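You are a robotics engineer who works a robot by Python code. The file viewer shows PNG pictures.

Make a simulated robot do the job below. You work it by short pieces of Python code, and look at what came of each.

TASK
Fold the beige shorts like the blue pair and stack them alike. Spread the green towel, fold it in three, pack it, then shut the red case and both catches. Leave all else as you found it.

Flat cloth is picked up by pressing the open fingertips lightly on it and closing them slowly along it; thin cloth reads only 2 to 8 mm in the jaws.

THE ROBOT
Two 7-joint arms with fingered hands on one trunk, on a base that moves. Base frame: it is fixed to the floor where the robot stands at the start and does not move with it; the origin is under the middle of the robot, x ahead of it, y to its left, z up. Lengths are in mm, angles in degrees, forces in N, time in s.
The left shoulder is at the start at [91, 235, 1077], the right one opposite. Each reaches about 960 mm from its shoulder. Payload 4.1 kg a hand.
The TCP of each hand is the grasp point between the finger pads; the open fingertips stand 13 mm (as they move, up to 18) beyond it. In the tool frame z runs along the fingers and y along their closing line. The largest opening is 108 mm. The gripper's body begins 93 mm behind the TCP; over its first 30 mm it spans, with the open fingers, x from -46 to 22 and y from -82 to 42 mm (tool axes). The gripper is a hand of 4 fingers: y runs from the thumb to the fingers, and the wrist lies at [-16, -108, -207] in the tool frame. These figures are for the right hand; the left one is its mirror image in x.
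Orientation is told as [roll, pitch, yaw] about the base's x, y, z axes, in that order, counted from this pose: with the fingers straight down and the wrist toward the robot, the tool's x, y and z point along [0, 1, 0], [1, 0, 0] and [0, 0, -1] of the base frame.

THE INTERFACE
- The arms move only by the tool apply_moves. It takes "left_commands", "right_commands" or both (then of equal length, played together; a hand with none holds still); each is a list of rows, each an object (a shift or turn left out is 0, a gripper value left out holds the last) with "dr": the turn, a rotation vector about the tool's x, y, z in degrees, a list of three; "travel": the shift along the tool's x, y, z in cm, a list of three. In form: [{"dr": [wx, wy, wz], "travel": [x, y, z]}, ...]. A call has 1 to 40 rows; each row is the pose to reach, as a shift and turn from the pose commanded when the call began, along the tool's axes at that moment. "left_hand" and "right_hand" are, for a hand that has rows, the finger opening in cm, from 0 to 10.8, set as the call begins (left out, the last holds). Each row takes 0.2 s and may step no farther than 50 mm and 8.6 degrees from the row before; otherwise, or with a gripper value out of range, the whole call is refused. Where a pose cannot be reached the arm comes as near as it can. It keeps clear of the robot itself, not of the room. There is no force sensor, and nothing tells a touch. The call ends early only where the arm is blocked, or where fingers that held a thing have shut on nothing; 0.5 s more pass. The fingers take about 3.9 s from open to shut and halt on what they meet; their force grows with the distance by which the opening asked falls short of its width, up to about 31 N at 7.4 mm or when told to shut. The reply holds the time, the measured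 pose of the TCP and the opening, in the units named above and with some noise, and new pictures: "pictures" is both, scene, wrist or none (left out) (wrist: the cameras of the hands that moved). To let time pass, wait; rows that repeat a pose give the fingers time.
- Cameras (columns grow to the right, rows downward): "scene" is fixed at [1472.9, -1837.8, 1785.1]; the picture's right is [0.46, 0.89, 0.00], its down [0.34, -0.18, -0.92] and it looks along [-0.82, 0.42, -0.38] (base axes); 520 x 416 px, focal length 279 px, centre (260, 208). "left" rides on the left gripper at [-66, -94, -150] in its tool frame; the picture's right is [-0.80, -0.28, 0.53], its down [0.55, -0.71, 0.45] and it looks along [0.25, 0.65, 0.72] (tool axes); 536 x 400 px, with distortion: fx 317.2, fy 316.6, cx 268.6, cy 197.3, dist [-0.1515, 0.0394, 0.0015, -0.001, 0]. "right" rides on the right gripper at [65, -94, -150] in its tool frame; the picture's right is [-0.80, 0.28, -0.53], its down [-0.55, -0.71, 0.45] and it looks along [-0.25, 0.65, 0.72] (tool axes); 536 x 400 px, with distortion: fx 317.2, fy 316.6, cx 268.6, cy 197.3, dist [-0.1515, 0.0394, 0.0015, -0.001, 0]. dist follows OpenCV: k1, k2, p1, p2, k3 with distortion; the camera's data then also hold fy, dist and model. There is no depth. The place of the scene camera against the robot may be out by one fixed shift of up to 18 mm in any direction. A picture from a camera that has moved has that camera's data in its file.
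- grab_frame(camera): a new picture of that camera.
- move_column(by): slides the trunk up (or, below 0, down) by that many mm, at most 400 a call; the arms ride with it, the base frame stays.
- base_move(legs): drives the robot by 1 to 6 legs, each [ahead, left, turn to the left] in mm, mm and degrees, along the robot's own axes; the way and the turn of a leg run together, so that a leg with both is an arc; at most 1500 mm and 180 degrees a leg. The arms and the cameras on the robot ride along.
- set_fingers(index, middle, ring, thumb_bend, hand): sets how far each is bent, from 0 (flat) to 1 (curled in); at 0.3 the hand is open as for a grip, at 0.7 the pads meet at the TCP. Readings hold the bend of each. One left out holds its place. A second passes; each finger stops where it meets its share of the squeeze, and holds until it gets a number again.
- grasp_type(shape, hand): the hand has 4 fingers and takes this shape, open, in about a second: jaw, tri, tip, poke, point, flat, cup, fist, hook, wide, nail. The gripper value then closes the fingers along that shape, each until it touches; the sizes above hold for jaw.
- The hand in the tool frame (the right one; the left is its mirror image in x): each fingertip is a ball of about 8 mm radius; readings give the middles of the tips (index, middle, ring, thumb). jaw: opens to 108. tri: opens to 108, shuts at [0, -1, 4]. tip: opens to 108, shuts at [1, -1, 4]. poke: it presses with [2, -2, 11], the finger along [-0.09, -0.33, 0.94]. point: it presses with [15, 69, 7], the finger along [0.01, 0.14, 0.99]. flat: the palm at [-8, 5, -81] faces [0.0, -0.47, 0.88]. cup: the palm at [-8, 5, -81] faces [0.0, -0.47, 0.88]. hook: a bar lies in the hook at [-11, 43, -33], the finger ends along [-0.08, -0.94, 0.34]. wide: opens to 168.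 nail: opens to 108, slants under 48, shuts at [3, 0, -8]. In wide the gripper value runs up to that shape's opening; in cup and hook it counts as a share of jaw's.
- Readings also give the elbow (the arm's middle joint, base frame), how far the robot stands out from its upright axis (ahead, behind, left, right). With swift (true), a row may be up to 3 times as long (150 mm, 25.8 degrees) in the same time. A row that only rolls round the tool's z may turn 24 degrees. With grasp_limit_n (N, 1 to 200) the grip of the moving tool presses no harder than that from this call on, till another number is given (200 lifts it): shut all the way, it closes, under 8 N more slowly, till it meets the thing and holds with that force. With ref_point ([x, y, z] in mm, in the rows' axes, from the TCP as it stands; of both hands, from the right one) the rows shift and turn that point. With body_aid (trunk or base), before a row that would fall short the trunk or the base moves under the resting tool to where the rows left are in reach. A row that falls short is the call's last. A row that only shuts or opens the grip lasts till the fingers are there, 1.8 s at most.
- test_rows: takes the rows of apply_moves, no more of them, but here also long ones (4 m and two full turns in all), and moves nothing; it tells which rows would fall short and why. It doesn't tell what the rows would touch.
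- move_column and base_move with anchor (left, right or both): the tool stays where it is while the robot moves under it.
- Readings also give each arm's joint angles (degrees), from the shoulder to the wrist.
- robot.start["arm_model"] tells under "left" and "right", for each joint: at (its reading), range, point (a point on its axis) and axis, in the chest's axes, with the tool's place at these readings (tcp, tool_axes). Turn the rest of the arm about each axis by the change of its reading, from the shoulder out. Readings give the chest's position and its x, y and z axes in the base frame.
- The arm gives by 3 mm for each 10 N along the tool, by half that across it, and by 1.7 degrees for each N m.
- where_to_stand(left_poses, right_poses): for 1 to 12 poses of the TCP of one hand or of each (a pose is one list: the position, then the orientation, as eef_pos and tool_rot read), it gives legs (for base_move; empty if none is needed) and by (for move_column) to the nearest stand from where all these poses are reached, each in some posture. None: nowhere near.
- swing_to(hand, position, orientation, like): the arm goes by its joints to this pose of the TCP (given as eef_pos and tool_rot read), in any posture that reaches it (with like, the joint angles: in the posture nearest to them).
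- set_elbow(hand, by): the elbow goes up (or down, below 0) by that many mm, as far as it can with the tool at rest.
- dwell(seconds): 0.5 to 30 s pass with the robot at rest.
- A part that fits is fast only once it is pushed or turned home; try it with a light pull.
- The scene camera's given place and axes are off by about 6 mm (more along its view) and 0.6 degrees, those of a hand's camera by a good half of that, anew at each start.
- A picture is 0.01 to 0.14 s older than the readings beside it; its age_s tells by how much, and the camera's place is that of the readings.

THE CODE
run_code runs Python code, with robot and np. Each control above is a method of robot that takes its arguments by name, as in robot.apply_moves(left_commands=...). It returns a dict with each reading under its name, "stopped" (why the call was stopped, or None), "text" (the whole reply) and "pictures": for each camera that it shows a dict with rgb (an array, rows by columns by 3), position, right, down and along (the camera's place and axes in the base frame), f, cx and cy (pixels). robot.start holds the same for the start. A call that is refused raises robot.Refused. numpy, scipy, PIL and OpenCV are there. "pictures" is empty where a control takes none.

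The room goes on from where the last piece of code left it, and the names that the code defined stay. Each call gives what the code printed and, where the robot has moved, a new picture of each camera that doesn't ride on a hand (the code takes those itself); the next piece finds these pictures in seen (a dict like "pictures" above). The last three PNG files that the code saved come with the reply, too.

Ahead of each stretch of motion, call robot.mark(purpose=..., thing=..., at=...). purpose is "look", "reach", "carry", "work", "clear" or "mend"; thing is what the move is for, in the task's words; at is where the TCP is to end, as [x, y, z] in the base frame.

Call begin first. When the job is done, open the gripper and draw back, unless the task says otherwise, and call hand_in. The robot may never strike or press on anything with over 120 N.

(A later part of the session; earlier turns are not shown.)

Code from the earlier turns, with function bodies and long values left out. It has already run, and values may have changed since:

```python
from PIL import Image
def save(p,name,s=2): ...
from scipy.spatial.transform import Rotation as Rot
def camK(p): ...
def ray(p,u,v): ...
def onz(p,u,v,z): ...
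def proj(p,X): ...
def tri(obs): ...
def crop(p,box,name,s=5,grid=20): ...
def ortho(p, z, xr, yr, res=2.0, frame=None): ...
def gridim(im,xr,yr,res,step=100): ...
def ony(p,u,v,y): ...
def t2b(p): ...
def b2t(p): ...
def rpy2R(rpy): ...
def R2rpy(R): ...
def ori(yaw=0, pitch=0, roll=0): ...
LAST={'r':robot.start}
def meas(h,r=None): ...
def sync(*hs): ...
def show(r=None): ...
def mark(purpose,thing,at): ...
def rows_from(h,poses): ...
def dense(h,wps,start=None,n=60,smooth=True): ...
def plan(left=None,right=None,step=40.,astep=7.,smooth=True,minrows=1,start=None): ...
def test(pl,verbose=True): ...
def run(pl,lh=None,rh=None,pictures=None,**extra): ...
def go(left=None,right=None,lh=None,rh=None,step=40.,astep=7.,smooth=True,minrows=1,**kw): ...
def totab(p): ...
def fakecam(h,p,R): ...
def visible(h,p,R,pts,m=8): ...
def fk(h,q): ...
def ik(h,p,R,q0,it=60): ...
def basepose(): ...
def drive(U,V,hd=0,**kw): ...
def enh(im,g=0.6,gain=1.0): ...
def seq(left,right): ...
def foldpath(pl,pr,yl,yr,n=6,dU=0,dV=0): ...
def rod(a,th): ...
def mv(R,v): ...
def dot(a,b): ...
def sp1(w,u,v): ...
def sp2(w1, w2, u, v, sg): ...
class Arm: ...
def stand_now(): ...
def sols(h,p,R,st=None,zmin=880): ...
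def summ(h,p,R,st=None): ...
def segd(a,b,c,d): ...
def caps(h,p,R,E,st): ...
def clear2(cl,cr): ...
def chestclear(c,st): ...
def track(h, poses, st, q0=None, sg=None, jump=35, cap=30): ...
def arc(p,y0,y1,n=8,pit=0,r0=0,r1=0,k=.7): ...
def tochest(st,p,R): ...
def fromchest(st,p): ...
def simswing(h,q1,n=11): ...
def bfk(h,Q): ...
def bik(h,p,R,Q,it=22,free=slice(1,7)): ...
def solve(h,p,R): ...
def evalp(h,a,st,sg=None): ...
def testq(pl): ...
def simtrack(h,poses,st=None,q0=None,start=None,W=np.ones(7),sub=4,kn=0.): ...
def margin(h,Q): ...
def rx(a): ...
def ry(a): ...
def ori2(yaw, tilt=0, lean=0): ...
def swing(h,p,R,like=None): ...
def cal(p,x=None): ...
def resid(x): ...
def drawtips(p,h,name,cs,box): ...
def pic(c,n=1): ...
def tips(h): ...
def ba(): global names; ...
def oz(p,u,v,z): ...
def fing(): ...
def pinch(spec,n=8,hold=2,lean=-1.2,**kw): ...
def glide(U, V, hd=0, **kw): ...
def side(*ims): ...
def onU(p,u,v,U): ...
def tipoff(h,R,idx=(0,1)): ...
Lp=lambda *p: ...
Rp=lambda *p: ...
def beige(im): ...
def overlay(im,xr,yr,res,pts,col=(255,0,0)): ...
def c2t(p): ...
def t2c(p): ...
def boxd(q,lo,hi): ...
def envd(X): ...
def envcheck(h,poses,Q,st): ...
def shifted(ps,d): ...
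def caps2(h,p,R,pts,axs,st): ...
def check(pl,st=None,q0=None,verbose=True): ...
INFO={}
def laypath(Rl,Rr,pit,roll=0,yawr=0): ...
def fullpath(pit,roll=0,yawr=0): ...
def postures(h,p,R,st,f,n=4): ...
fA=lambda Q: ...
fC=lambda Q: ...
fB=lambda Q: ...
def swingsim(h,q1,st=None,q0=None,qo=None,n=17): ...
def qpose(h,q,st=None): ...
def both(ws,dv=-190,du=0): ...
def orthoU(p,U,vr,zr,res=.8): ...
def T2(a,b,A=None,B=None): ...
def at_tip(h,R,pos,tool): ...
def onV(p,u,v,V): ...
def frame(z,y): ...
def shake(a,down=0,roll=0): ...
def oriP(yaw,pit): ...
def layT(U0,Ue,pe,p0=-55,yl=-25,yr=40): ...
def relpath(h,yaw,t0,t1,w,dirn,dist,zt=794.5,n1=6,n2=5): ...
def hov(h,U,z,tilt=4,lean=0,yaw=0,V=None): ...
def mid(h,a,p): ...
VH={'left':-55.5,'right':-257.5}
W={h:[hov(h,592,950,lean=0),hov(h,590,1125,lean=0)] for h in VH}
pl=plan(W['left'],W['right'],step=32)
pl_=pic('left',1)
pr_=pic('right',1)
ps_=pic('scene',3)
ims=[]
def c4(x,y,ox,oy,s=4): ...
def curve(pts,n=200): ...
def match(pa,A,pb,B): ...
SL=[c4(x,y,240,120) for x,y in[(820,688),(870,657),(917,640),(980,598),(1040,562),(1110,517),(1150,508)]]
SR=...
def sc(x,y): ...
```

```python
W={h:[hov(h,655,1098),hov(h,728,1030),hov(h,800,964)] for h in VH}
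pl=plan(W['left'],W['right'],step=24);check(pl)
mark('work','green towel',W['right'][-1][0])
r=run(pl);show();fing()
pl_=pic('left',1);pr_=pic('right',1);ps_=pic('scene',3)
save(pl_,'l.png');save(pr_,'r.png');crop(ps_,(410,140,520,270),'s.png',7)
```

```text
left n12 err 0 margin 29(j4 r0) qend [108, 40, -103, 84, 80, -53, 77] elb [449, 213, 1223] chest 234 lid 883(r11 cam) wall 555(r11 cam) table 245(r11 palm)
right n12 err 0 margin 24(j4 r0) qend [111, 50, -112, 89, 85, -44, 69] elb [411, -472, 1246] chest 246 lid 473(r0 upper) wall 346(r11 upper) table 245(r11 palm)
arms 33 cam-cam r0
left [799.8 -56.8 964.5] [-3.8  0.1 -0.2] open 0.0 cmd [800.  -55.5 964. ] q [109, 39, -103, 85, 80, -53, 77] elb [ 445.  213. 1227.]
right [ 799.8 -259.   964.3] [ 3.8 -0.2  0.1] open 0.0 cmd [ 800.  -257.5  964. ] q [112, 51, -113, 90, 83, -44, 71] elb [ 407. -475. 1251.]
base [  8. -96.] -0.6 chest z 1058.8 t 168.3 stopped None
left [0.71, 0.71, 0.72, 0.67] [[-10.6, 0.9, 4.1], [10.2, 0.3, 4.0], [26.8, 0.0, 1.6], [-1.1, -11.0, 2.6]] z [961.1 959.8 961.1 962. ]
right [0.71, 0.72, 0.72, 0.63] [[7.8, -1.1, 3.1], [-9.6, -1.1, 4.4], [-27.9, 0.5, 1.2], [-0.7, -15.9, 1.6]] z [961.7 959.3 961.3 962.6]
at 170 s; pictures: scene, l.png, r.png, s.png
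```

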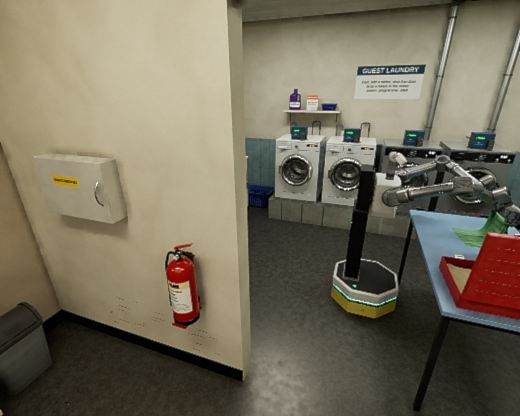

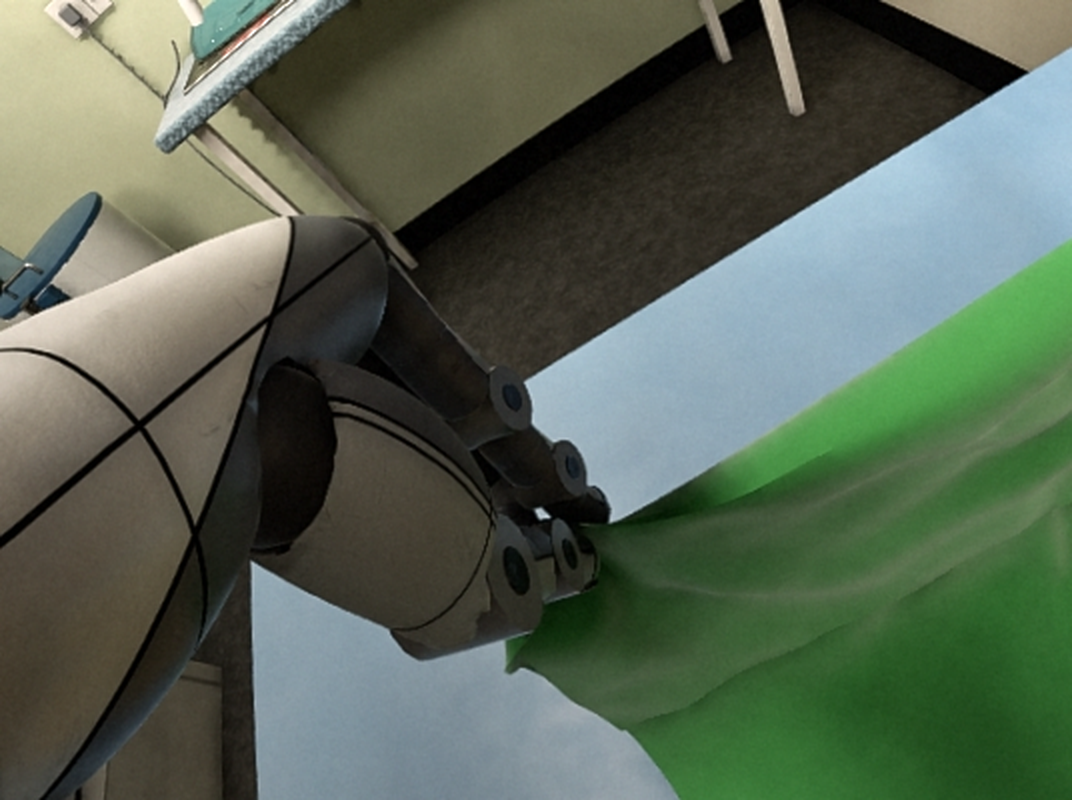

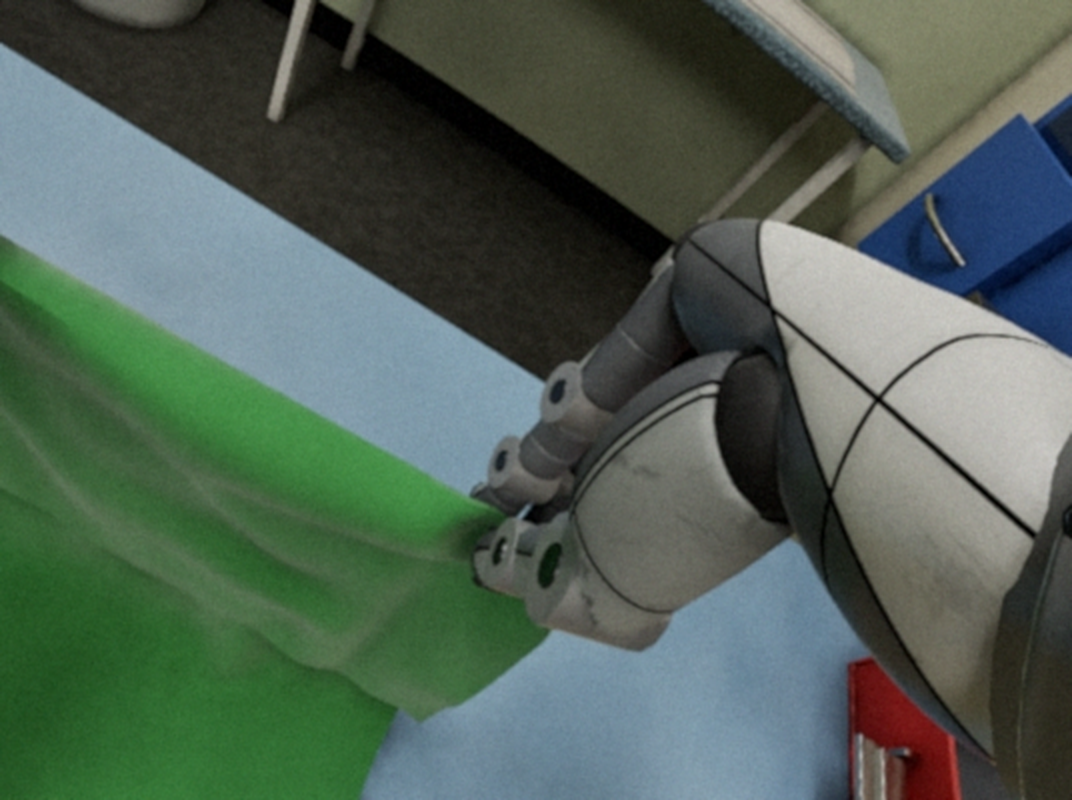

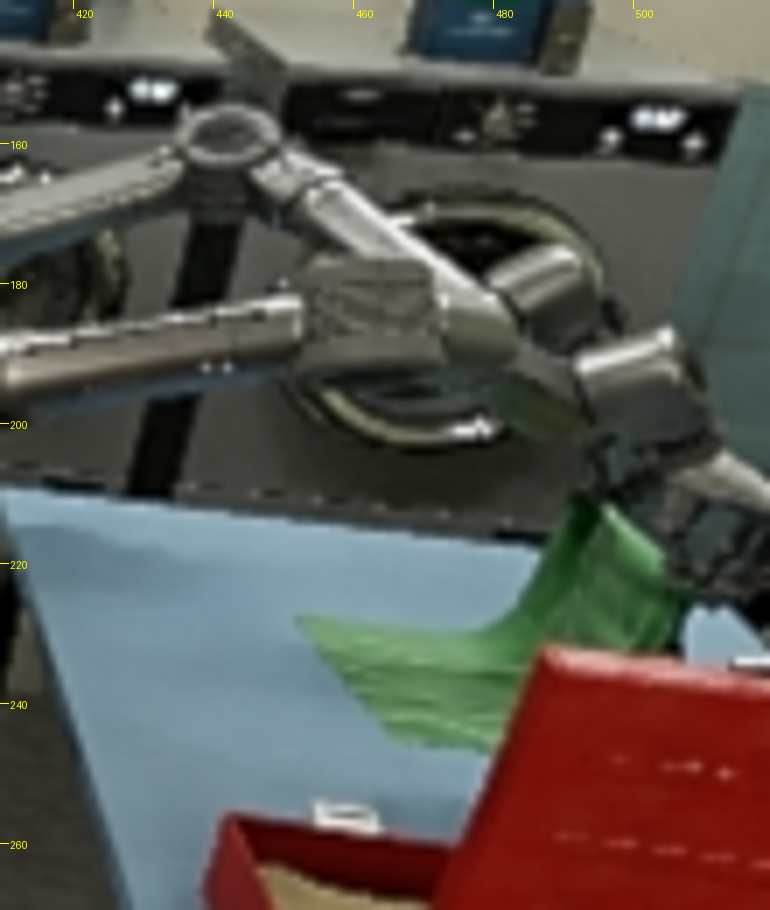

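```python
print(onz(ps_,*sc(296,618),805),onz(ps_,*sc(388,738),812))
W={h:[hov(h,758,948),hov(h,700,912),hov(h,645,866),hov(h,606,830)] for h in VH}
pl=plan(W['left'],W['right'],step=24);check(pl)
mark('work','green towel',[575,VH['right'],800])
r=run(pl);show();fing()
pl_=pic('left',1);pr_=pic('right',1);ps_=pic('scene',3)
save(pl_,'l.png');save(pr_,'r.png')
xr=(450,900);yr=(-400,100)
a=ortho(pl_,783,xr,yr,.8);b=ortho(pr_,783,xr,yr,.8)
Image.fromarray(np.hstack([np.array(gridim(a,xr,yr,.8,50)),np.array(gridim(b,xr,yr,.8,50))])).save('o.png')
```

```text
[575.19926248   6.18434658 805.        ] [ 586.69045778 -285.35161847  812.        ]
left n10 err 0 margin 18(j4 r9) qend [101, 48, -110, 126, 46, -63, 118] elb [442, 279, 1184] chest 264 lid 869(r9 cam) wall 515(r9 cam) table 111(r9 palm)
right n10 err 0 margin 14(j4 r9) qend [101, 63, -118, 130, 39, -53, 111] elb [376, -563, 1198] chest 273 lid 429(r9 upper) wall 268(r9 fore) table 111(r9 palm)
arms 33 cam-cam r0
left [605.9 -57.1 829.9] [-3.9  0.1 -0.1] open 0.0 cmd [606.  -55.5 830. ] q [101, 47, -110, 126, 46, -63, 118] elb [ 439.  277. 1186.]
right [ 605.8 -258.9  828.9] [ 4.1  0.1 -0. ] open 0.0 cmd [ 606.  -257.5  830. ] q [101, 64, -118, 130, 39, -53, 112] elb [ 373. -565. 1199.]
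base [  8. -96.] -0.6 chest z 1057.6 t 172.3 stopped None
left [0.71, 0.71, 0.72, 0.67] [[-10.6, 0.9, 4.1], [10.2, 0.3, 4.0], [26.8, 0.0, 1.6], [-1.1, -11.0, 2.6]] z [826.5 825.2 826.5 827.4]
right [0.71, 0.72, 0.72, 0.63] [[7.8, -1.1, 3.1], [-9.6, -1.1, 4.4], [-27.9, 0.5, 1.2], [-0.7, -15.9, 1.6]] z [826.4 823.8 825.7 827.3]
at 173 s; pictures: scene, l.png, r.png, o.png
```

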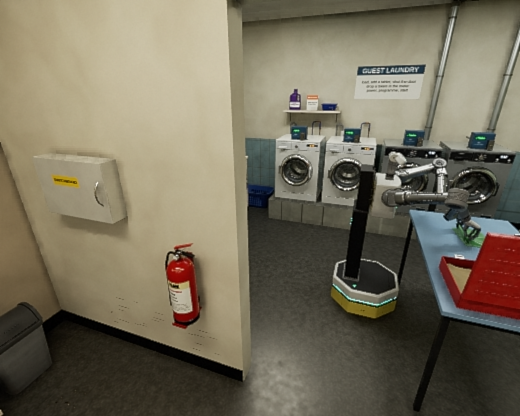

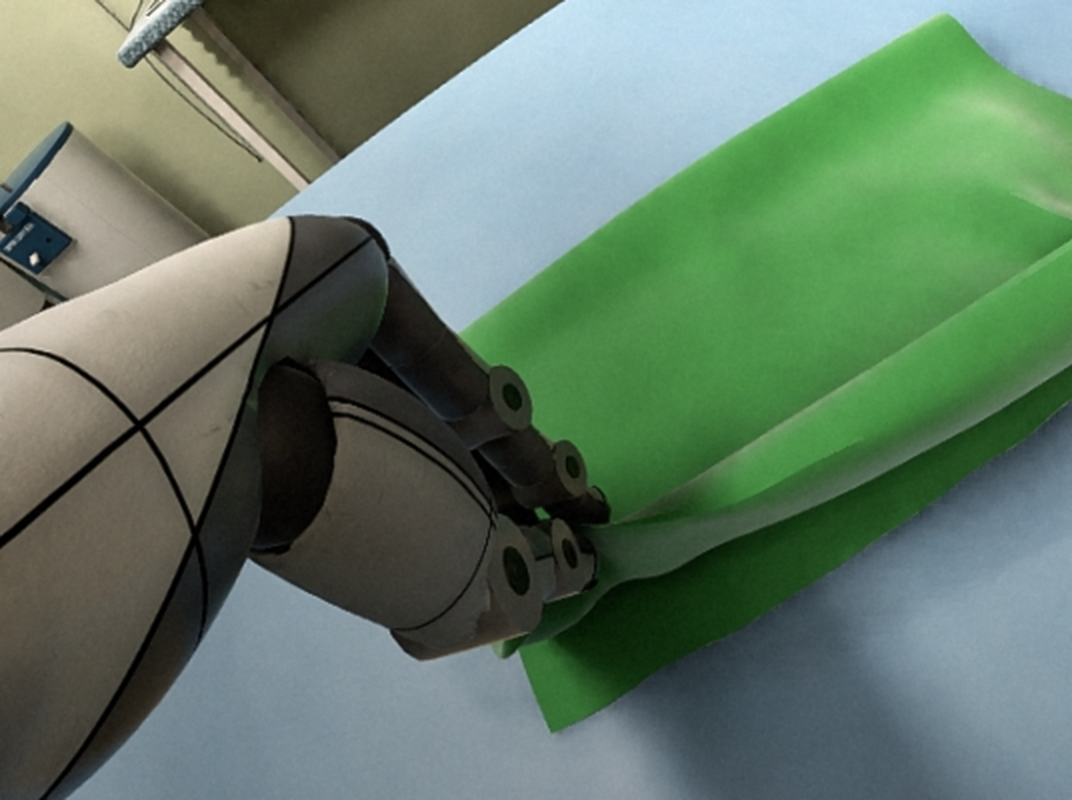

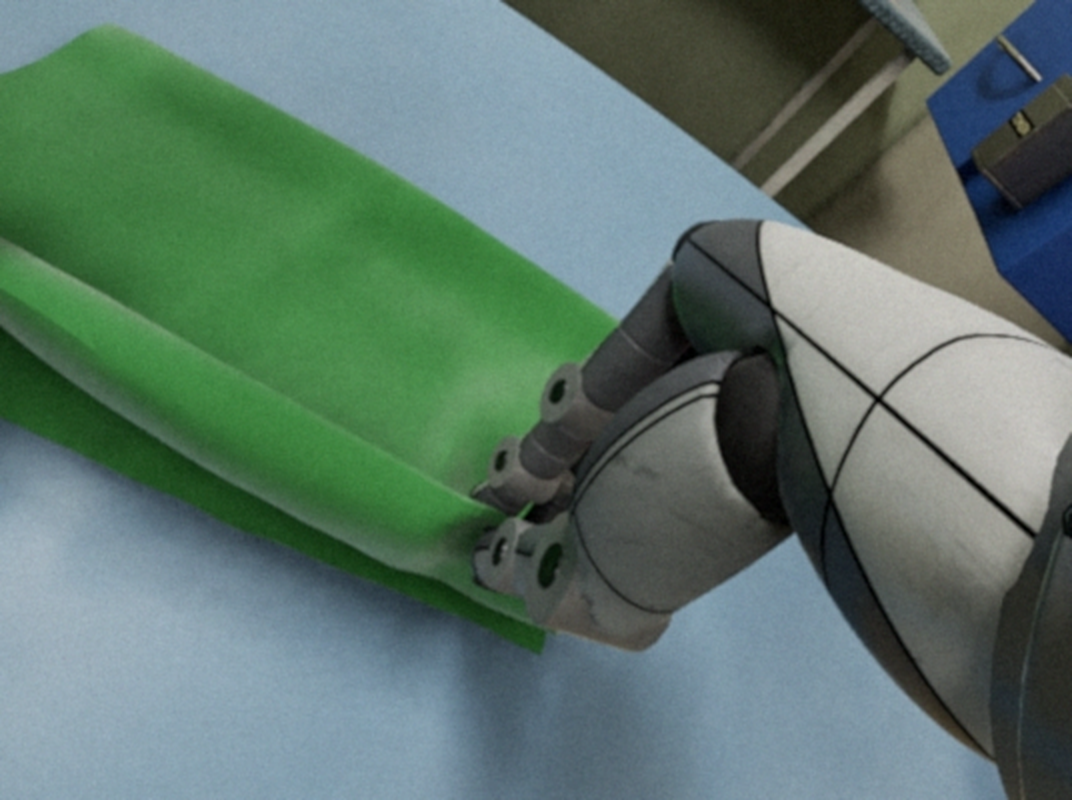

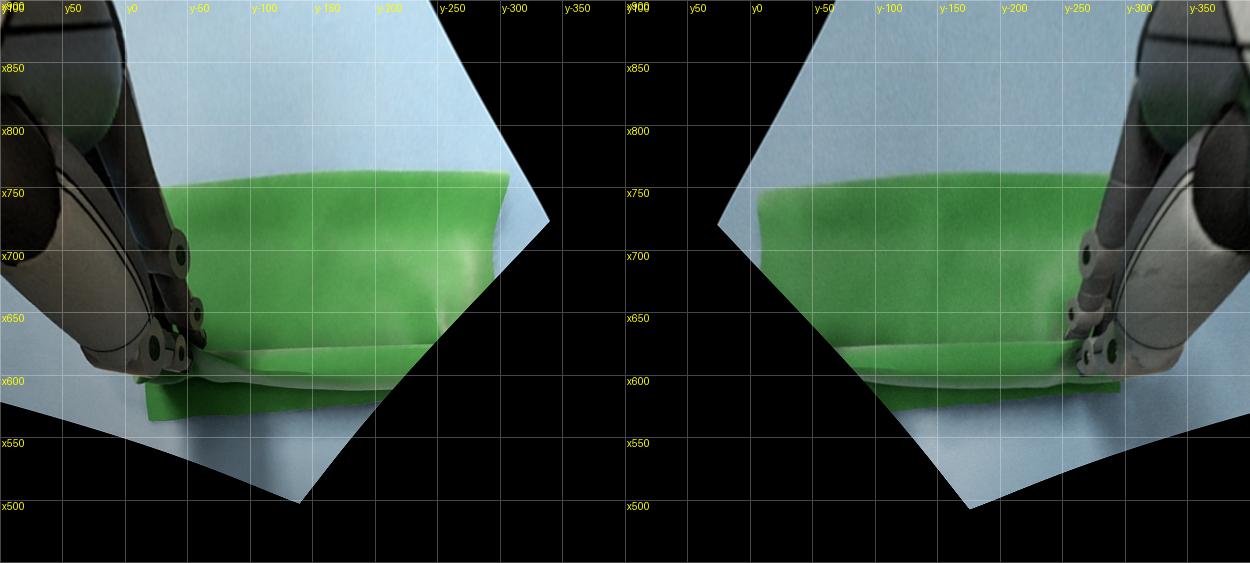

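```python
UF={'left':580,'right':596};VH={'left':-58,'right':-259}
W={h:[hov(h,UF[h]+6,812),hov(h,UF[h],799)] for h in VH}
pl=plan(W['left'],W['right'],step=12)
mark('work','green towel',W['right'][-1][0])
r=run(pl)
pl={h:[hov(h,UF[h]+du,z) for du,z in((0,799),(0,799.5),(0,801),(0,804),(1,810),(4,822),(10,840))] for h in VH}
mark('clear','green towel',pl['right'][-1][0])
r=run(pl,lh=7,rh=7);show();fing()
pl_=pic('left',3);pr_=pic('right',3);ps_=pic('scene',3)
save(pl_,'l.png');save(pr_,'r.png')
xr=(450,900);yr=(-400,100)
a=ortho(pl_,788,xr,yr,.8);b=ortho(pr_,788,xr,yr,.8)
Image.fromarray(np.hstack([np.array(gridim(a,xr,yr,.8,50)),np.array(gridim(b,xr,yr,.8,50))])).save('o.png')
```

```text
left [590.1 -59.3 839.8] [-3.9  0.2 -0.1] open 68.5 cmd [590. -58. 840.] q [102, 48, -109, 128, 47, -65, 119] elb [ 436.  278. 1193.]
right [ 606.3 -260.7  839.8] [ 4.1  0.2 -0. ] open 70.7 cmd [ 606. -259.  840.] q [103, 65, -118, 130, 41, -53, 110] elb [ 368. -566. 1206.]
base [  8. -96.] -0.6 chest z 1057.3 t 177.5 stopped None
left [0.44, 0.44, 0.44, 0.45] [[-8.9, 43.2, 4.6], [9.6, 43.5, 4.5], [28.0, 42.4, 0.5], [5.5, -43.0, 3.0]] z [835.7 834.5 837.2 836.6]
right [0.44, 0.44, 0.44, 0.43] [[9.5, 41.9, 4.3], [-10.0, 43.3, 4.2], [-27.1, 43.8, 0.5], [-4.4, -43.8, 3.2]] z [836.  834.7 837.2 836.4]
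at 178 s; pictures: scene, l.png, r.png, o.png
```

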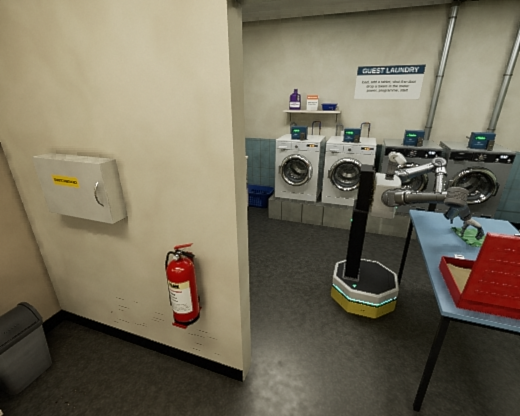

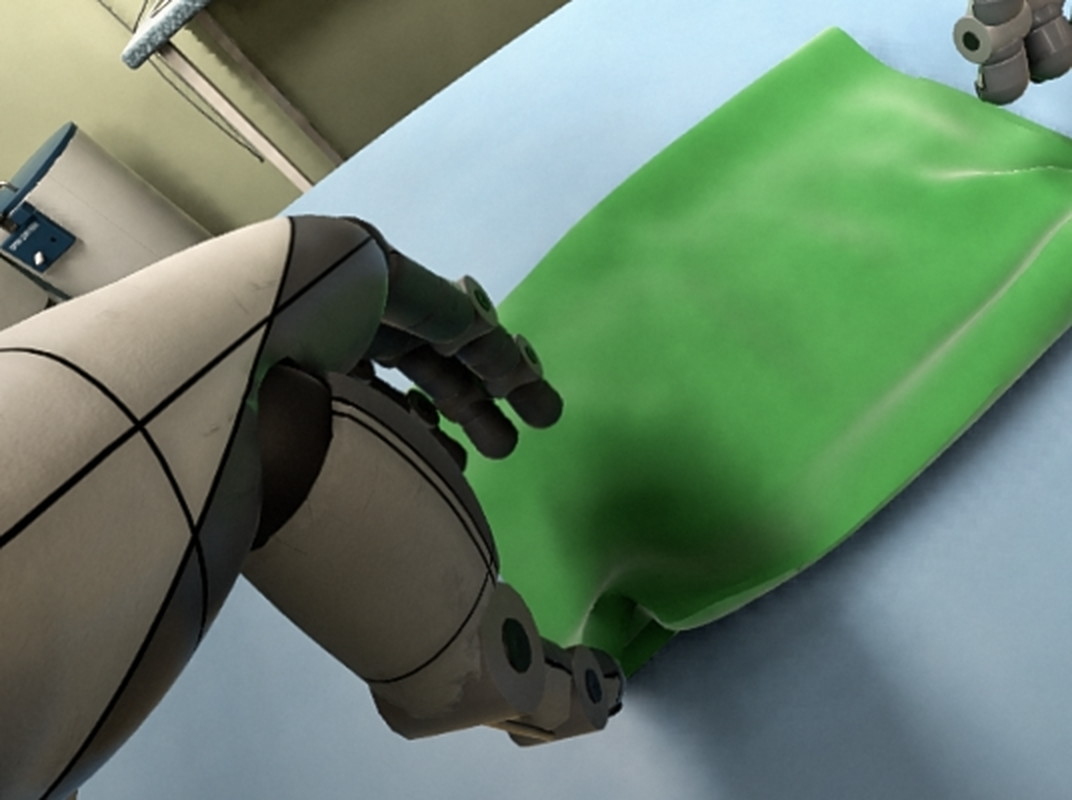

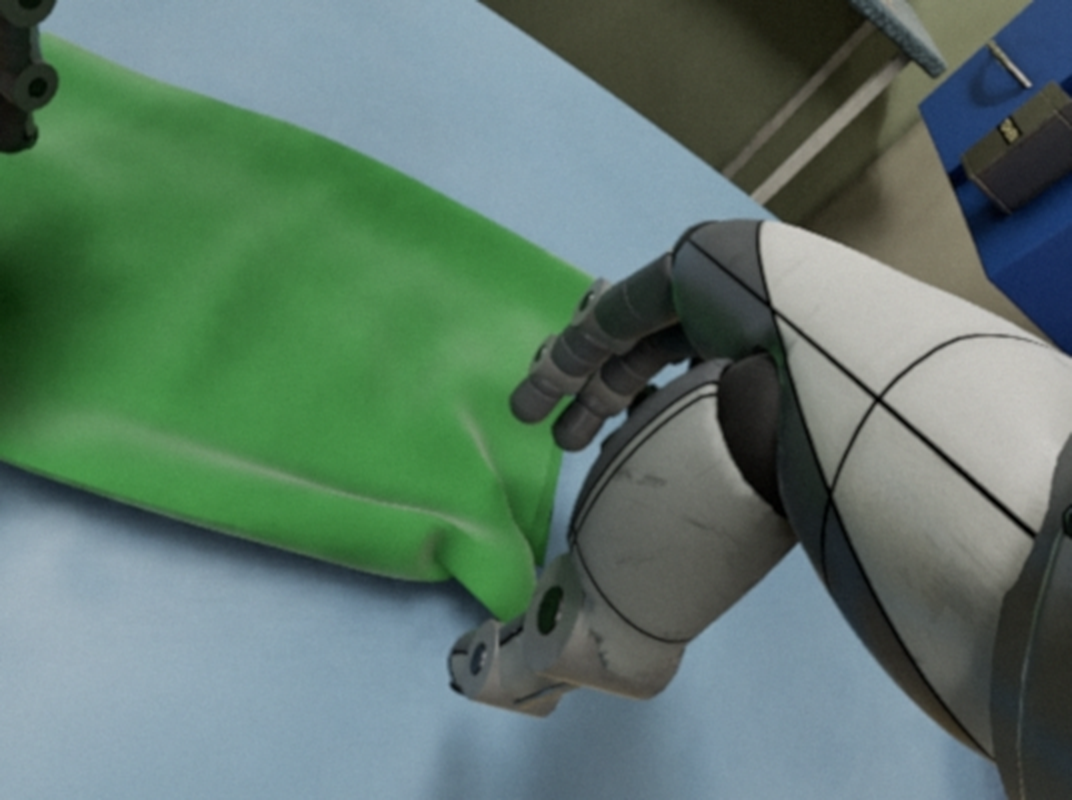

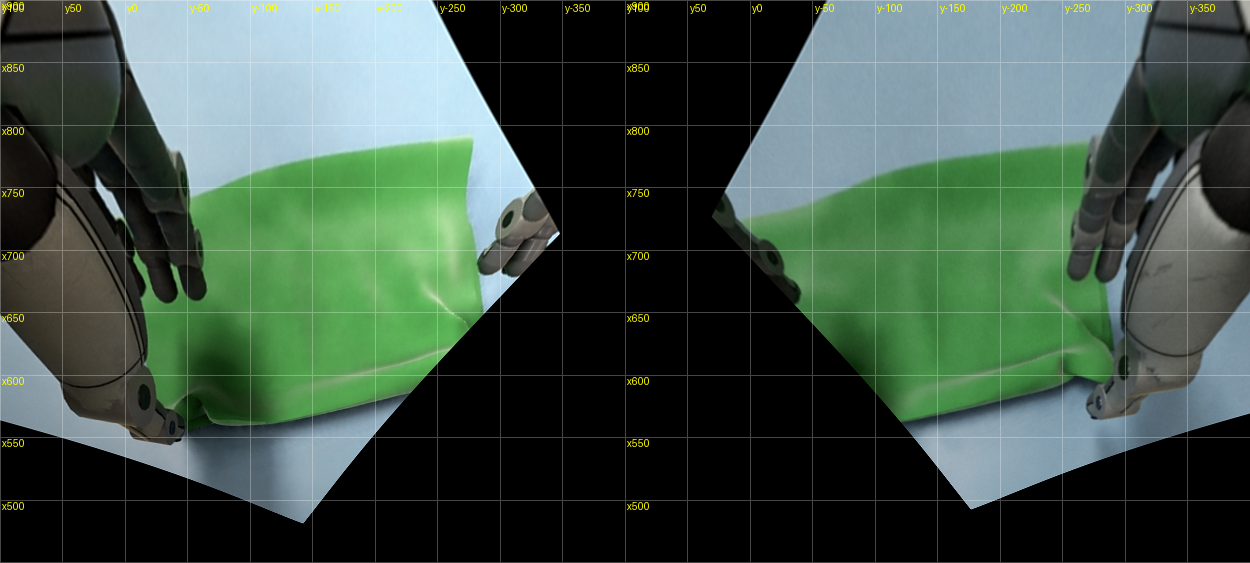

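```python
def gam(p,g=.7):
    q=dict(p);q['rgb']=255*(np.asarray(p['rgb'],float)/255)**g;return q
pl_=pic('left',5);pr_=pic('right',5)
crop(gam(pl_),(230,0,536,360),'l.png',4);crop(gam(pr_),(0,0,310,360),'r.png',4);crop(ps_,(430,190,520,270),'s.png',9)
```

```text
at 178 s; pictures: l.png, r.png, s.png
```

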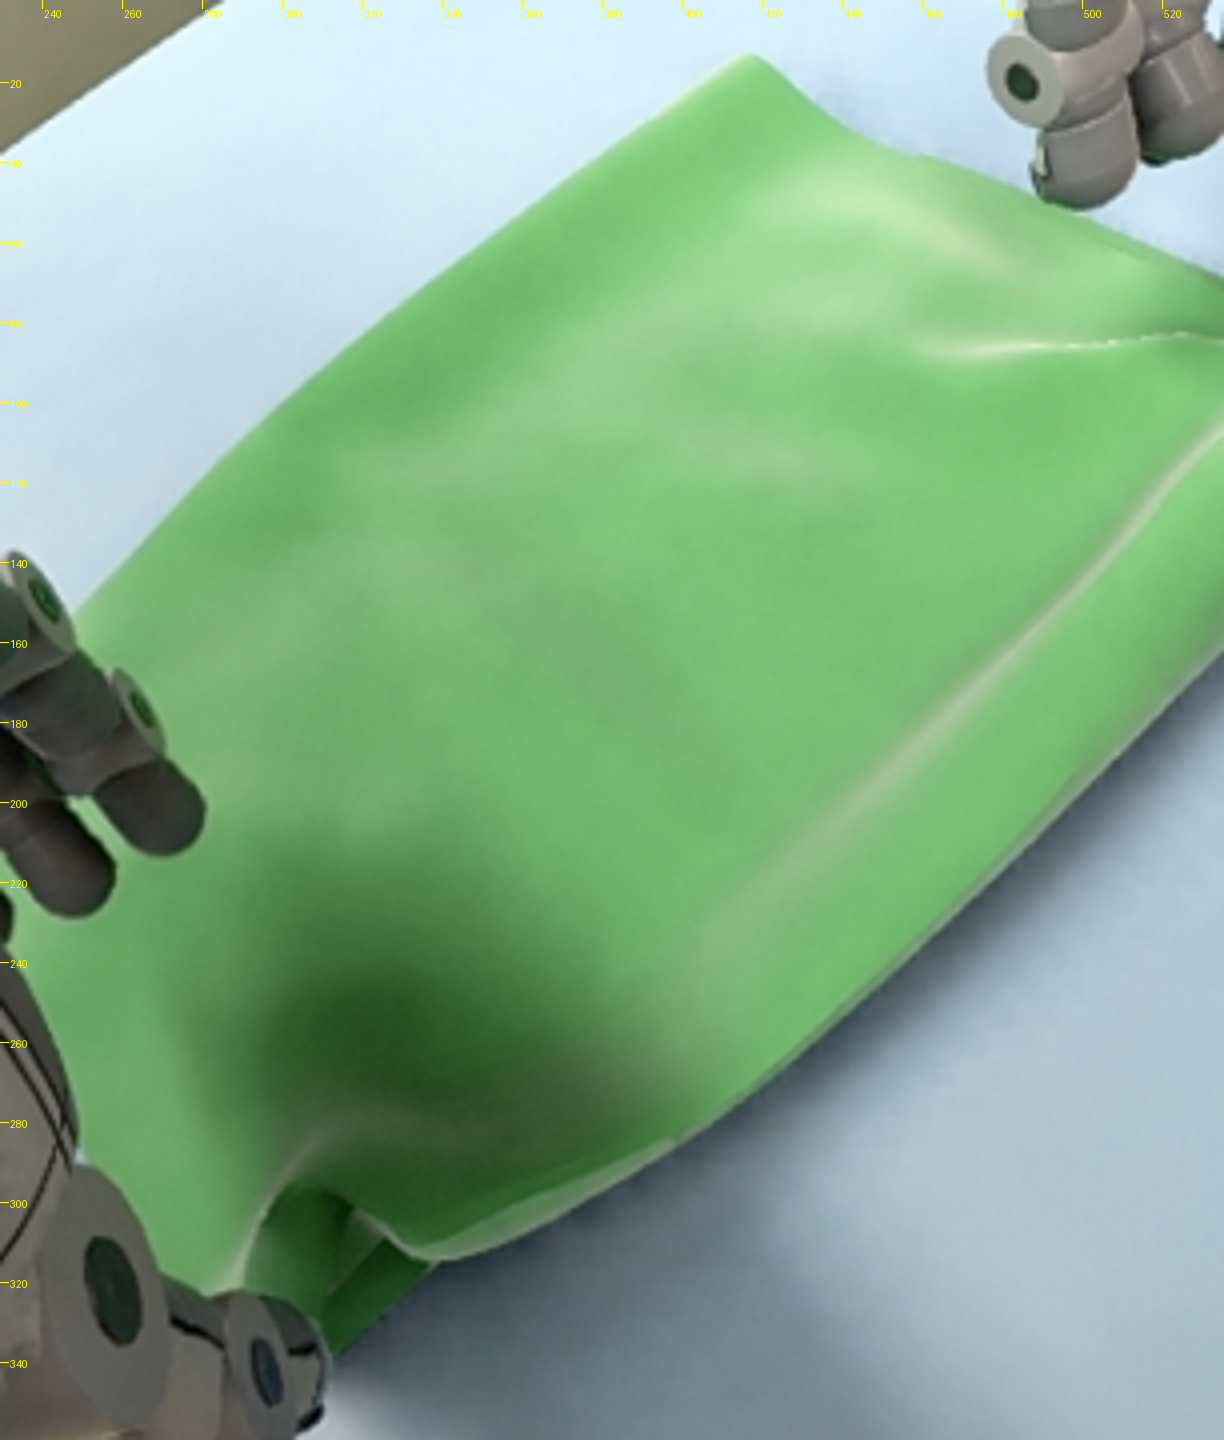

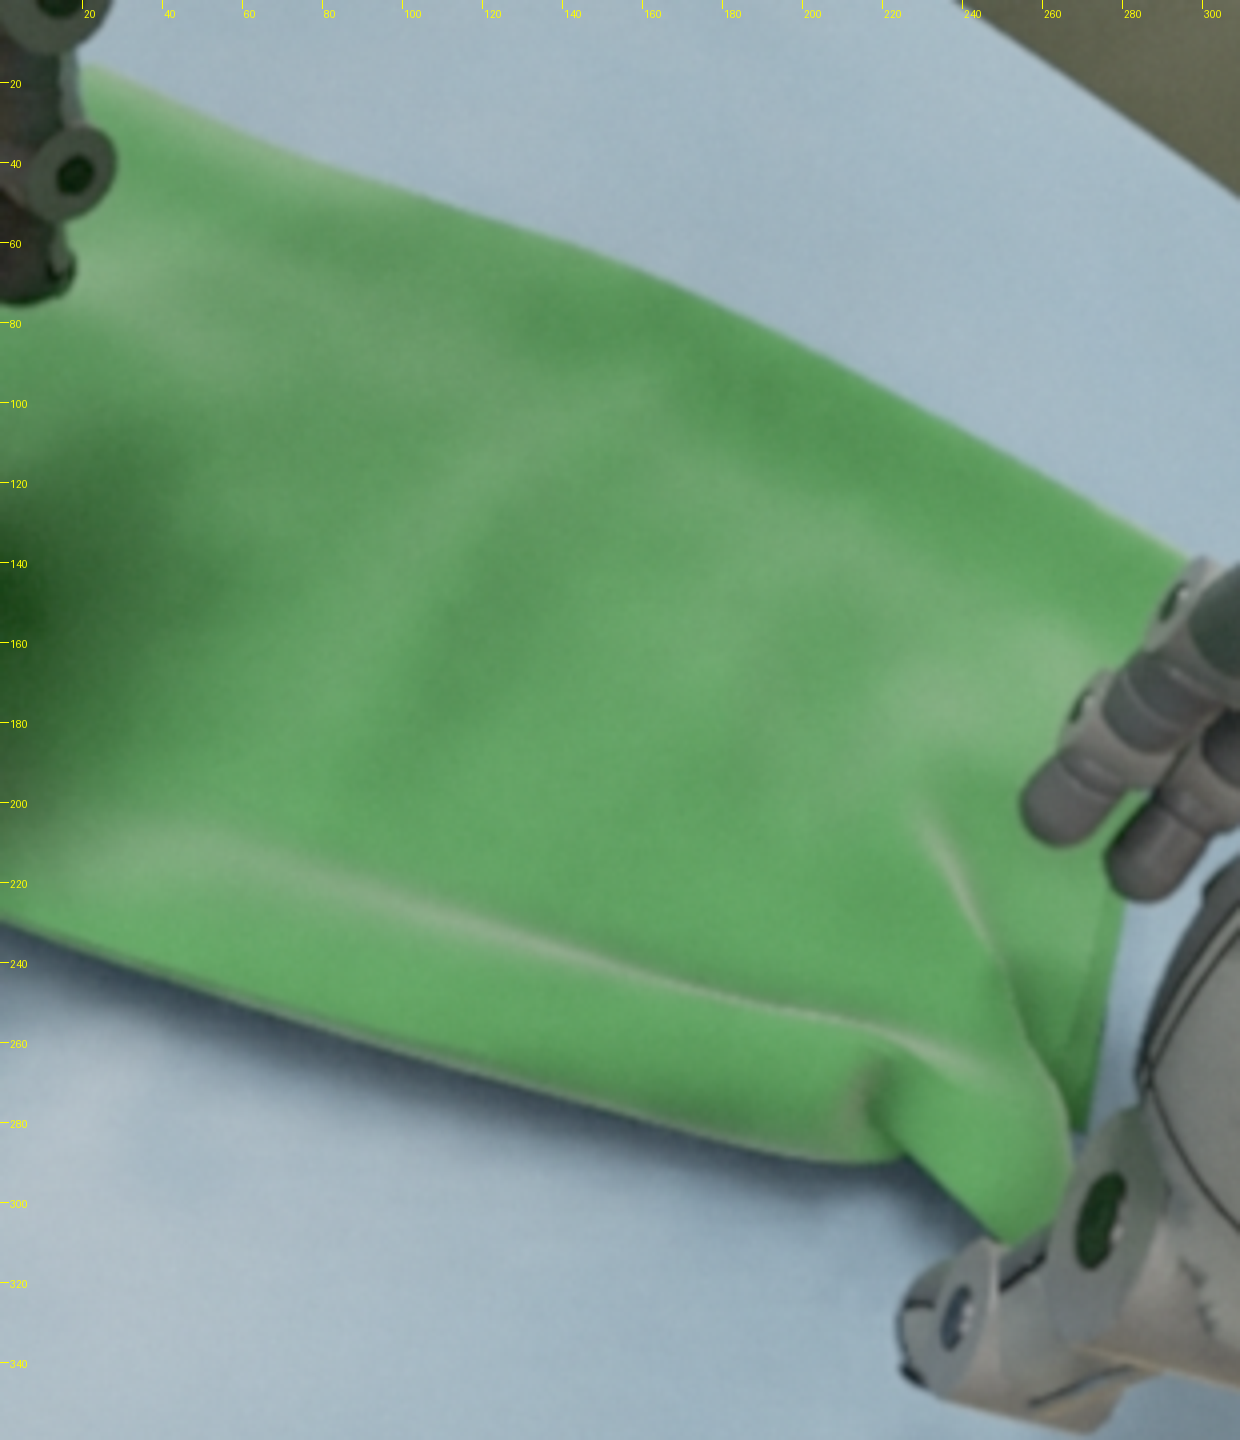

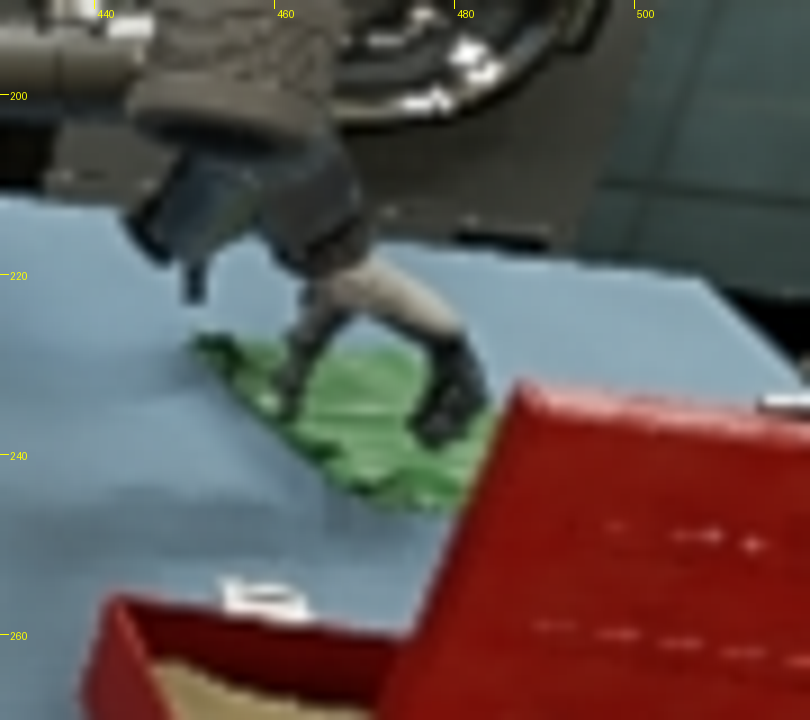

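```python
F2L=np.array([onz(pl_,*c4(x,y,230,0),795) for x,y in[(75,612),(220,457),(400,303),(600,157),(748,53)]])
F2R=np.array([onz(pr_,*c4(x,y,0,0),795) for x,y in[(85,63),(300,155),(600,252),(900,398),(1190,555)]])
print(F2L.round(),F2R.round())
print('near',np.array([onz(pr_,*c4(x,y,0,0),792) for x,y in[(0,920),(400,1052),(850,1163),(1010,1245)]]).round(),np.array([onz(pl_,*c4(x,y,230,0),792) for x,y in[(440,1260),(800,1055),(1220,650)]]).round())
print('bottom edge',onz(pr_,*c4(1088,1132,0,0),782).round(),onz(pl_,*c4(335,1355,230,0),782).round(),onz(pl_,*c4(440,1263,230,0),782).round())
print('right side',onz(pr_,*c4(1125,905,0,0),783).round(),onz(pl_,*c4(920,155,230,0),786).round())
print(tri([(pl_,)+c4(965,352,230,0),(pr_,)+c4(925,820,0,0)]))
fC=lambda Q:(Q[:,5]<0)&(Q[:,4]>0)
qn={h:LAST['r'][h+'_joint angles'] for h in VH}
def layplan(tl=4,tr=4):
    W={}
    for h,V,t in(('left',-700,tl),('right',-900,tr)):
        W[h]=[hov(h,U,z,t,V=V) for U,z in((700,1020),(705,925),(790,850),(835,840),(835,800))]
    return W
for Ub in (20,70,120):
  for Vb in (-440,-500,-560):
    st=(Ub,Vb,0,1058)
    # start: hands as they'd ride with the base, then swing right
    W=layplan()
    s0={'left':hov('left',690+Ub-8,1020,V=-50+Vb+96),'right':hov('right',690+Ub-8,1020,V=-250+Vb+96)}
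    p2=plan(W['left'],W['right'],step=35,start=s0)
    check(p2,st=st,q0=qn,verbose=False)
    print(st,{h:{k:int(v) for k,v in INFO[h].items() if k!='q'} for h in VH},int(INFO['arms']),INFO['left']['q'].round(),INFO['right']['q'].round())
```

```text
[[ 734.  -55.  795.]
 [ 754. -104.  795.]
 [ 767. -162.  795.]
 [ 775. -224.  795.]
 [ 780. -272.  795.]] [[ 717.    0.  795.]
 [ 727.  -46.  795.]
 [ 753. -108.  795.]
 [ 767. -184.  795.]
 [ 779. -268.  795.]]
near [[ 562. -122.  792.]
 [ 574. -180.  792.]
 [ 592. -250.  792.]
 [ 592. -282.  792.]] [[ 561.  -72.  792.]
 [ 563. -135.  792.]
 [ 585. -226.  792.]]
bottom edge [ 624. -294.  782.] [557. -48. 782.] [563. -70. 782.]
right side [ 677. -286.  783.] [ 724. -277.  786.]
(array([ 658.06355   , -235.74315872,  797.66449244]), [0.15749795222645951, 0.15749795222645008])
(20, -440, 0, 1058) {'left': {'err': 34, 'm': 11, 'lid': 221, 'wall': 13, 'table': 80, 'chest': 216}, 'right': {'err': 0, 'm': 24, 'lid': 31, 'wall': 32, 'table': 80, 'chest': 287}} 31 [  99.  -10. -111.   32.   86.  -46.   78.] [  88.   61. -112.   66.  106.  -27.   22.]
(20, -500, 0, 1058) {'left': {'err': 14, 'm': 9, 'lid': 221, 'wall': 13, 'table': 80, 'chest': 218}, 'right': {'err': 0, 'm': 24, 'lid': -1, 'wall': 32, 'table': 80, 'chest': 287}} 31 [  95.  -13. -104.   17.   90.  -51.   61.] [  93.   59. -119.   74.   93.  -23.   42.]
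(20, -560, 0, 1058) {'left': {'err': 0, 'm': 27, 'lid': 221, 'wall': 13, 'table': 80, 'chest': 249}, 'right': {'err': 0, 'm': 25, 'lid': -47, 'wall': 32, 'table': 80, 'chest': 287}} 31 [  97.    4. -106.   47.   79.  -49.   78.] [  95.   56. -121.   79.   81.  -24.   58.]
(70, -440, 0, 1058) {'left': {'err': 11, 'm': 7, 'lid': 221, 'wall': 13, 'table': 80, 'chest': 203}, 'right': {'err': 0, 'm': 21, 'lid': 22, 'wall': 32, 'table': 80, 'chest': 284}} 31 [ 92. -16. -81.  23.  60. -59.  69.] [  94.   68. -123.   82.   92.  -19.   40.]
(70, -500, 0, 1058) {'left': {'err': 0, 'm': 24, 'lid': 221, 'wall': 13, 'table': 80, 'chest': 234}, 'right': {'err': 0, 'm': 22, 'lid': -29, 'wall': 32, 'table': 80, 'chest': 283}} 31 [ 100.    1. -107.   53.   76.  -51.   88.] [  96.   67. -124.   88.   74.  -21.   61.]
(70, -560, 0, 1058) {'left': {'err': 0, 'm': 34, 'lid': 221, 'wall': 13, 'table': 80, 'chest': 247}, 'right': {'err': 0, 'm': 22, 'lid': -55, 'wall': 32, 'table': 80, 'chest': 282}} 31 [ 100.   12. -108.   68.   70.  -50.   94.] [  96.   64. -122.   92.   64.  -25.   74.]
(120, -440, 0, 1058) {'left': {'err': 0, 'm': 18, 'lid': 221, 'wall': 13, 'table': 80, 'chest': 219}, 'right': {'err': 0, 'm': 18, 'lid': 0, 'wall': 32, 'table': 80, 'chest': 281}} 31 [ 103.   -5. -107.   54.   77.  -54.   94.] [  97.   76. -128.   94.   72.  -17.   58.]
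(120, -500, 0, 1058) {'left': {'err': 0, 'm': 29, 'lid': 221, 'wall': 13, 'table': 80, 'chest': 229}, 'right': {'err': 0, 'm': 17, 'lid': -51, 'wall': 32, 'table': 80, 'chest': 280}} 31 [ 104.    6. -109.   71.   70.  -53.  102.] [  96.   74. -125.   99.   59.  -22.   73.]
(120, -560, 0, 1058) {'left': {'err': 0, 'm': 33, 'lid': 221, 'wall': 13, 'table': 80, 'chest': 230}, 'right': {'err': 0, 'm': 13, 'lid': -55, 'wall': 32, 'table': 80, 'chest': 278}} 31 [ 103.   16. -109.   82.   64.  -53.  106.] [  96.   70. -122.  103.   52.  -28.   83.]
at 178 s; pictures: none, as the robot has not moved
```

```python
YW=11.
nrm=np.array([np.cos(np.radians(YW)),np.sin(np.radians(YW)),0])
PK={'left':np.array([724,-33,0.])-55*nrm,'right':np.array([775.5,-228,0.])-55*nrm}
print(PK,np.linalg.norm(PK['left']-PK['right']))
def hp(h,p,z,yaw,tilt=4,lean=0):
    sg=1 if h=='left' else -1
    return (np.array([p[0],p[1],z],float),ori2(yaw,-tilt*sg,lean))
Wp={h:[hp(h,PK[h],830,YW),hp(h,PK[h],793,YW),hp(h,PK[h]-15*nrm,793,YW),hp(h,PK[h]-60*nrm,900,YW),hp(h,PK[h]-70*nrm,1015,YW)] for h in VH}
p1=plan(Wp['left'],Wp['right'],step=35);q1=check(p1)
st0=stand_now()
def ride(pose,sa,sb):
    p,R_=tochest(sa,*pose);Rb_=Rot.from_euler('z',sb[2],degrees=True).as_matrix()
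    return (fromchest(sb,p),Rb_@R_)
def layplan(tl=4,tr=4,yw=0):
    W={}
    for h,V,t in(('left',-706,tl),('right',-907,tr)):
        W[h]=[hp(h,(U,V),z,yw,t) for U,z in((700,1015),(705,925),(790,850),(835,840),(835,800))]
    return W
res=[]
for hd in (-10,-20,-30):
 for Ub in (40,90,130):
  for Vb in (-330,-390,-450):
    st=(Ub,Vb,hd,1058);W=layplan()
    s0={h:ride(Wp[h][-1],st0,st) for h in VH}
    p2=plan(W['left'],W['right'],step=45,start=s0)
    check(p2,st=st,q0=q1,verbose=False)
    I=INFO
    print(st,len(p2['left']),{h[0]:[int(I[h][k]) for k in('err','m','lid','wall','chest')] for h in VH},int(I['arms']),I['left']['q'].round().astype(int),I['right']['q'].round().astype(int))
```

```text
{'left': array([670.01050491, -43.49449475,   0.        ]), 'right': array([ 721.51050491, -238.49449475,    0.        ])} 201.68601835526428
left n12 err 0 margin 18(j4 r9) qend [120, 53, -99, 124, 77, -73, 112] elb [388, 272, 1297] chest 231 lid 854(r5 cam) wall 498(r5 cam) table 74(r4 palm)
right n12 err 0 margin 20(j4 r0) qend [126, 66, -118, 119, 82, -42, 73] elb [319, -538, 1312] chest 273 lid 442(r0 upper) wall 259(r4 fore) table 74(r4 palm)
arms 33 cam-cam r0
(40, -330, -10, 1058) 14 {'l': [51, 6, 215, 17, 196], 'r': [12, 16, 24, 26, 283]} 32 [  95  -12 -101   23   77  -52   78] [ 75  38 -51  21  85 -54 -16]
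(40, -390, -10, 1058) 13 {'l': [24, 19, 215, 17, 235], 'r': [0, 27, 24, 26, 283]} 32 [  96   -4 -104   33   82  -54   78] [  85   46 -100   45  117  -37    1]
(40, -450, -10, 1058) 12 {'l': [0, 26, 215, 17, 236], 'r': [0, 24, 24, 26, 283]} 32 [  96    4 -105   44   77  -54   84] [  90   47 -109   60  108  -30   20]
(90, -330, -10, 1058) 14 {'l': [23, 10, 215, 17, 216], 'r': [0, 26, 24, 26, 280]} 32 [  99  -11 -110   33   84  -54   87] [  85   56 -104   54  121  -34   -3]
(90, -390, -10, 1058) 13 {'l': [0, 19, 215, 17, 231], 'r': [0, 22, 24, 26, 280]} 32 [  98   -3 -105   42   78  -57   88] [  90   57 -112   68  109  -26   16]
(90, -450, -10, 1058) 11 {'l': [0, 25, 215, 17, 232], 'r': [0, 21, 19, 26, 281]} 32 [  99   11 -107   64   71  -56   99] [  96   55 -120   78   96  -21   38]
(130, -330, -10, 1058) 14 {'l': [2, 5, 215, 17, 206], 'r': [0, 22, 24, 26, 278]} 32 [  98  -18 -106   22   85  -59   81] [  89   63 -112   69  117  -27    5]
(130, -390, -10, 1058) 13 {'l': [0, 23, 215, 17, 227], 'r': [0, 19, 24, 26, 277]} 32 [ 101    2 -107   59   74  -59  101] [  95   63 -120   81  101  -20   28]
(130, -450, -10, 1058) 12 {'l': [0, 23, 215, 17, 227], 'r': [0, 20, -1, 26, 276]} 32 [ 102   13 -108   75   68  -59  108] [  98   61 -126   89   80  -17   54]
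(40, -330, -20, 1058) 12 {'l': [29, 16, 215, 17, 241], 'r': [33, 14, 24, 26, 290]} 32 [  97    2 -112   36   88  -55   85] [ 77  32 -62  33  85 -48  -5]
(40, -390, -20, 1058) 11 {'l': [0, 27, 215, 17, 243], 'r': [15, 11, 24, 26, 291]} 32 [  95   11 -107   47   76  -56   90] [ 79  27 -61  30  83 -50  -3]
(40, -450, -20, 1058) 10 {'l': [0, 27, 215, 17, 245], 'r': [0, 28, 24, 26, 290]} 32 [  96   23 -108   66   70  -55   99] [ 87  24 -93  30 112 -42   1]
(90, -330, -20, 1058) 12 {'l': [0, 25, 215, 17, 237], 'r': [5, 14, 24, 26, 287]} 32 [  96    2 -107   42   78  -59   91] [ 83  28 -76  16 110 -52 -21]
(90, -390, -20, 1058) 11 {'l': [0, 26, 215, 17, 237], 'r': [0, 28, 24, 26, 288]} 32 [  98   16 -109   66   71  -59  103] [  88   39 -101   51  112  -35    6]
(90, -450, -20, 1058) 10 {'l': [0, 26, 215, 17, 239], 'r': [0, 27, 24, 26, 289]} 32 [  98   26 -110   80   66  -59  109] [  93   39 -109   63  104  -29   24]
(130, -330, -20, 1058) 12 {'l': [0, 25, 215, 17, 233], 'r': [0, 28, 24, 26, 284]} 32 [  99    7 -108   58   75  -61  103] [  87   46 -101   54  117  -35   -1]
(130, -390, -20, 1058) 11 {'l': [0, 25, 215, 17, 232], 'r': [0, 26, 24, 26, 284]} 32 [ 100   18 -109   76   69  -61  112] [  92   47 -109   68  107  -27   18]
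(130, -450, -20, 1058) 9 {'l': [0, 26, 215, 17, 233], 'r': [0, 25, 16, 26, 287]} 32 [ 100   28 -110   88   63  -61  116] [  97   45 -117   78   94  -22   38]
(40, -330, -30, 1058) 12 {'l': [0, 26, 215, 17, 243], 'r': [60, 11, 24, 26, 288]} 31 [  93   18 -108   49   77  -58   93] [ 85  22 -84  31 101 -38  -3]
(40, -390, -30, 1058) 11 {'l': [0, 25, 215, 17, 243], 'r': [42, 27, 24, 26, 286]} 32 [  95   30 -110   68   70  -57  103] [ 86  17 -80  29  97 -41   0]
(40, -450, -30, 1058) 11 {'l': [0, 23, 215, 17, 240], 'r': [44, 19, 22, 26, 281]} 32 [  95   40 -111   81   65  -57  108] [ 88  11 -76  21  94 -46   0]
(90, -330, -30, 1058) 11 {'l': [0, 26, 215, 17, 242], 'r': [30, 26, 24, 26, 290]} 32 [  97   22 -110   66   72  -61  106] [ 78  20 -49  29  77 -52 -12]
(90, -390, -30, 1058) 11 {'l': [0, 25, 215, 17, 239], 'r': [23, 13, 24, 26, 287]} 32 [  97   33 -111   81   66  -61  113] [ 83  20 -74  33  96 -48  -3]
(90, -450, -30, 1058) 10 {'l': [0, 23, 215, 17, 237], 'r': [0, 30, 24, 26, 283]} 31 [  97   42 -112   92   61  -61  116] [ 90  18 -95  38 109 -40   5]
(130, -330, -30, 1058) 11 {'l': [0, 26, 215, 17, 238], 'r': [9, 21, 24, 26, 291]} 32 [  99   24 -111   75   70  -63  114] [ 83  22 -71  24 100 -51 -15]
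(130, -390, -30, 1058) 10 {'l': [0, 25, 215, 17, 237], 'r': [0, 30, 24, 26, 290]} 31 [  99   33 -112   88   65  -63  119] [ 90  29 -98  49 111 -37   5]
(130, -450, -30, 1058) 10 {'l': [0, 22, 215, 17, 231], 'r': [0, 31, 24, 26, 284]} 31 [  98   42 -113   99   59  -64  123] [  94   29 -106   62  103  -30   23]
at 178 s; pictures: none, as the robot has not moved
```

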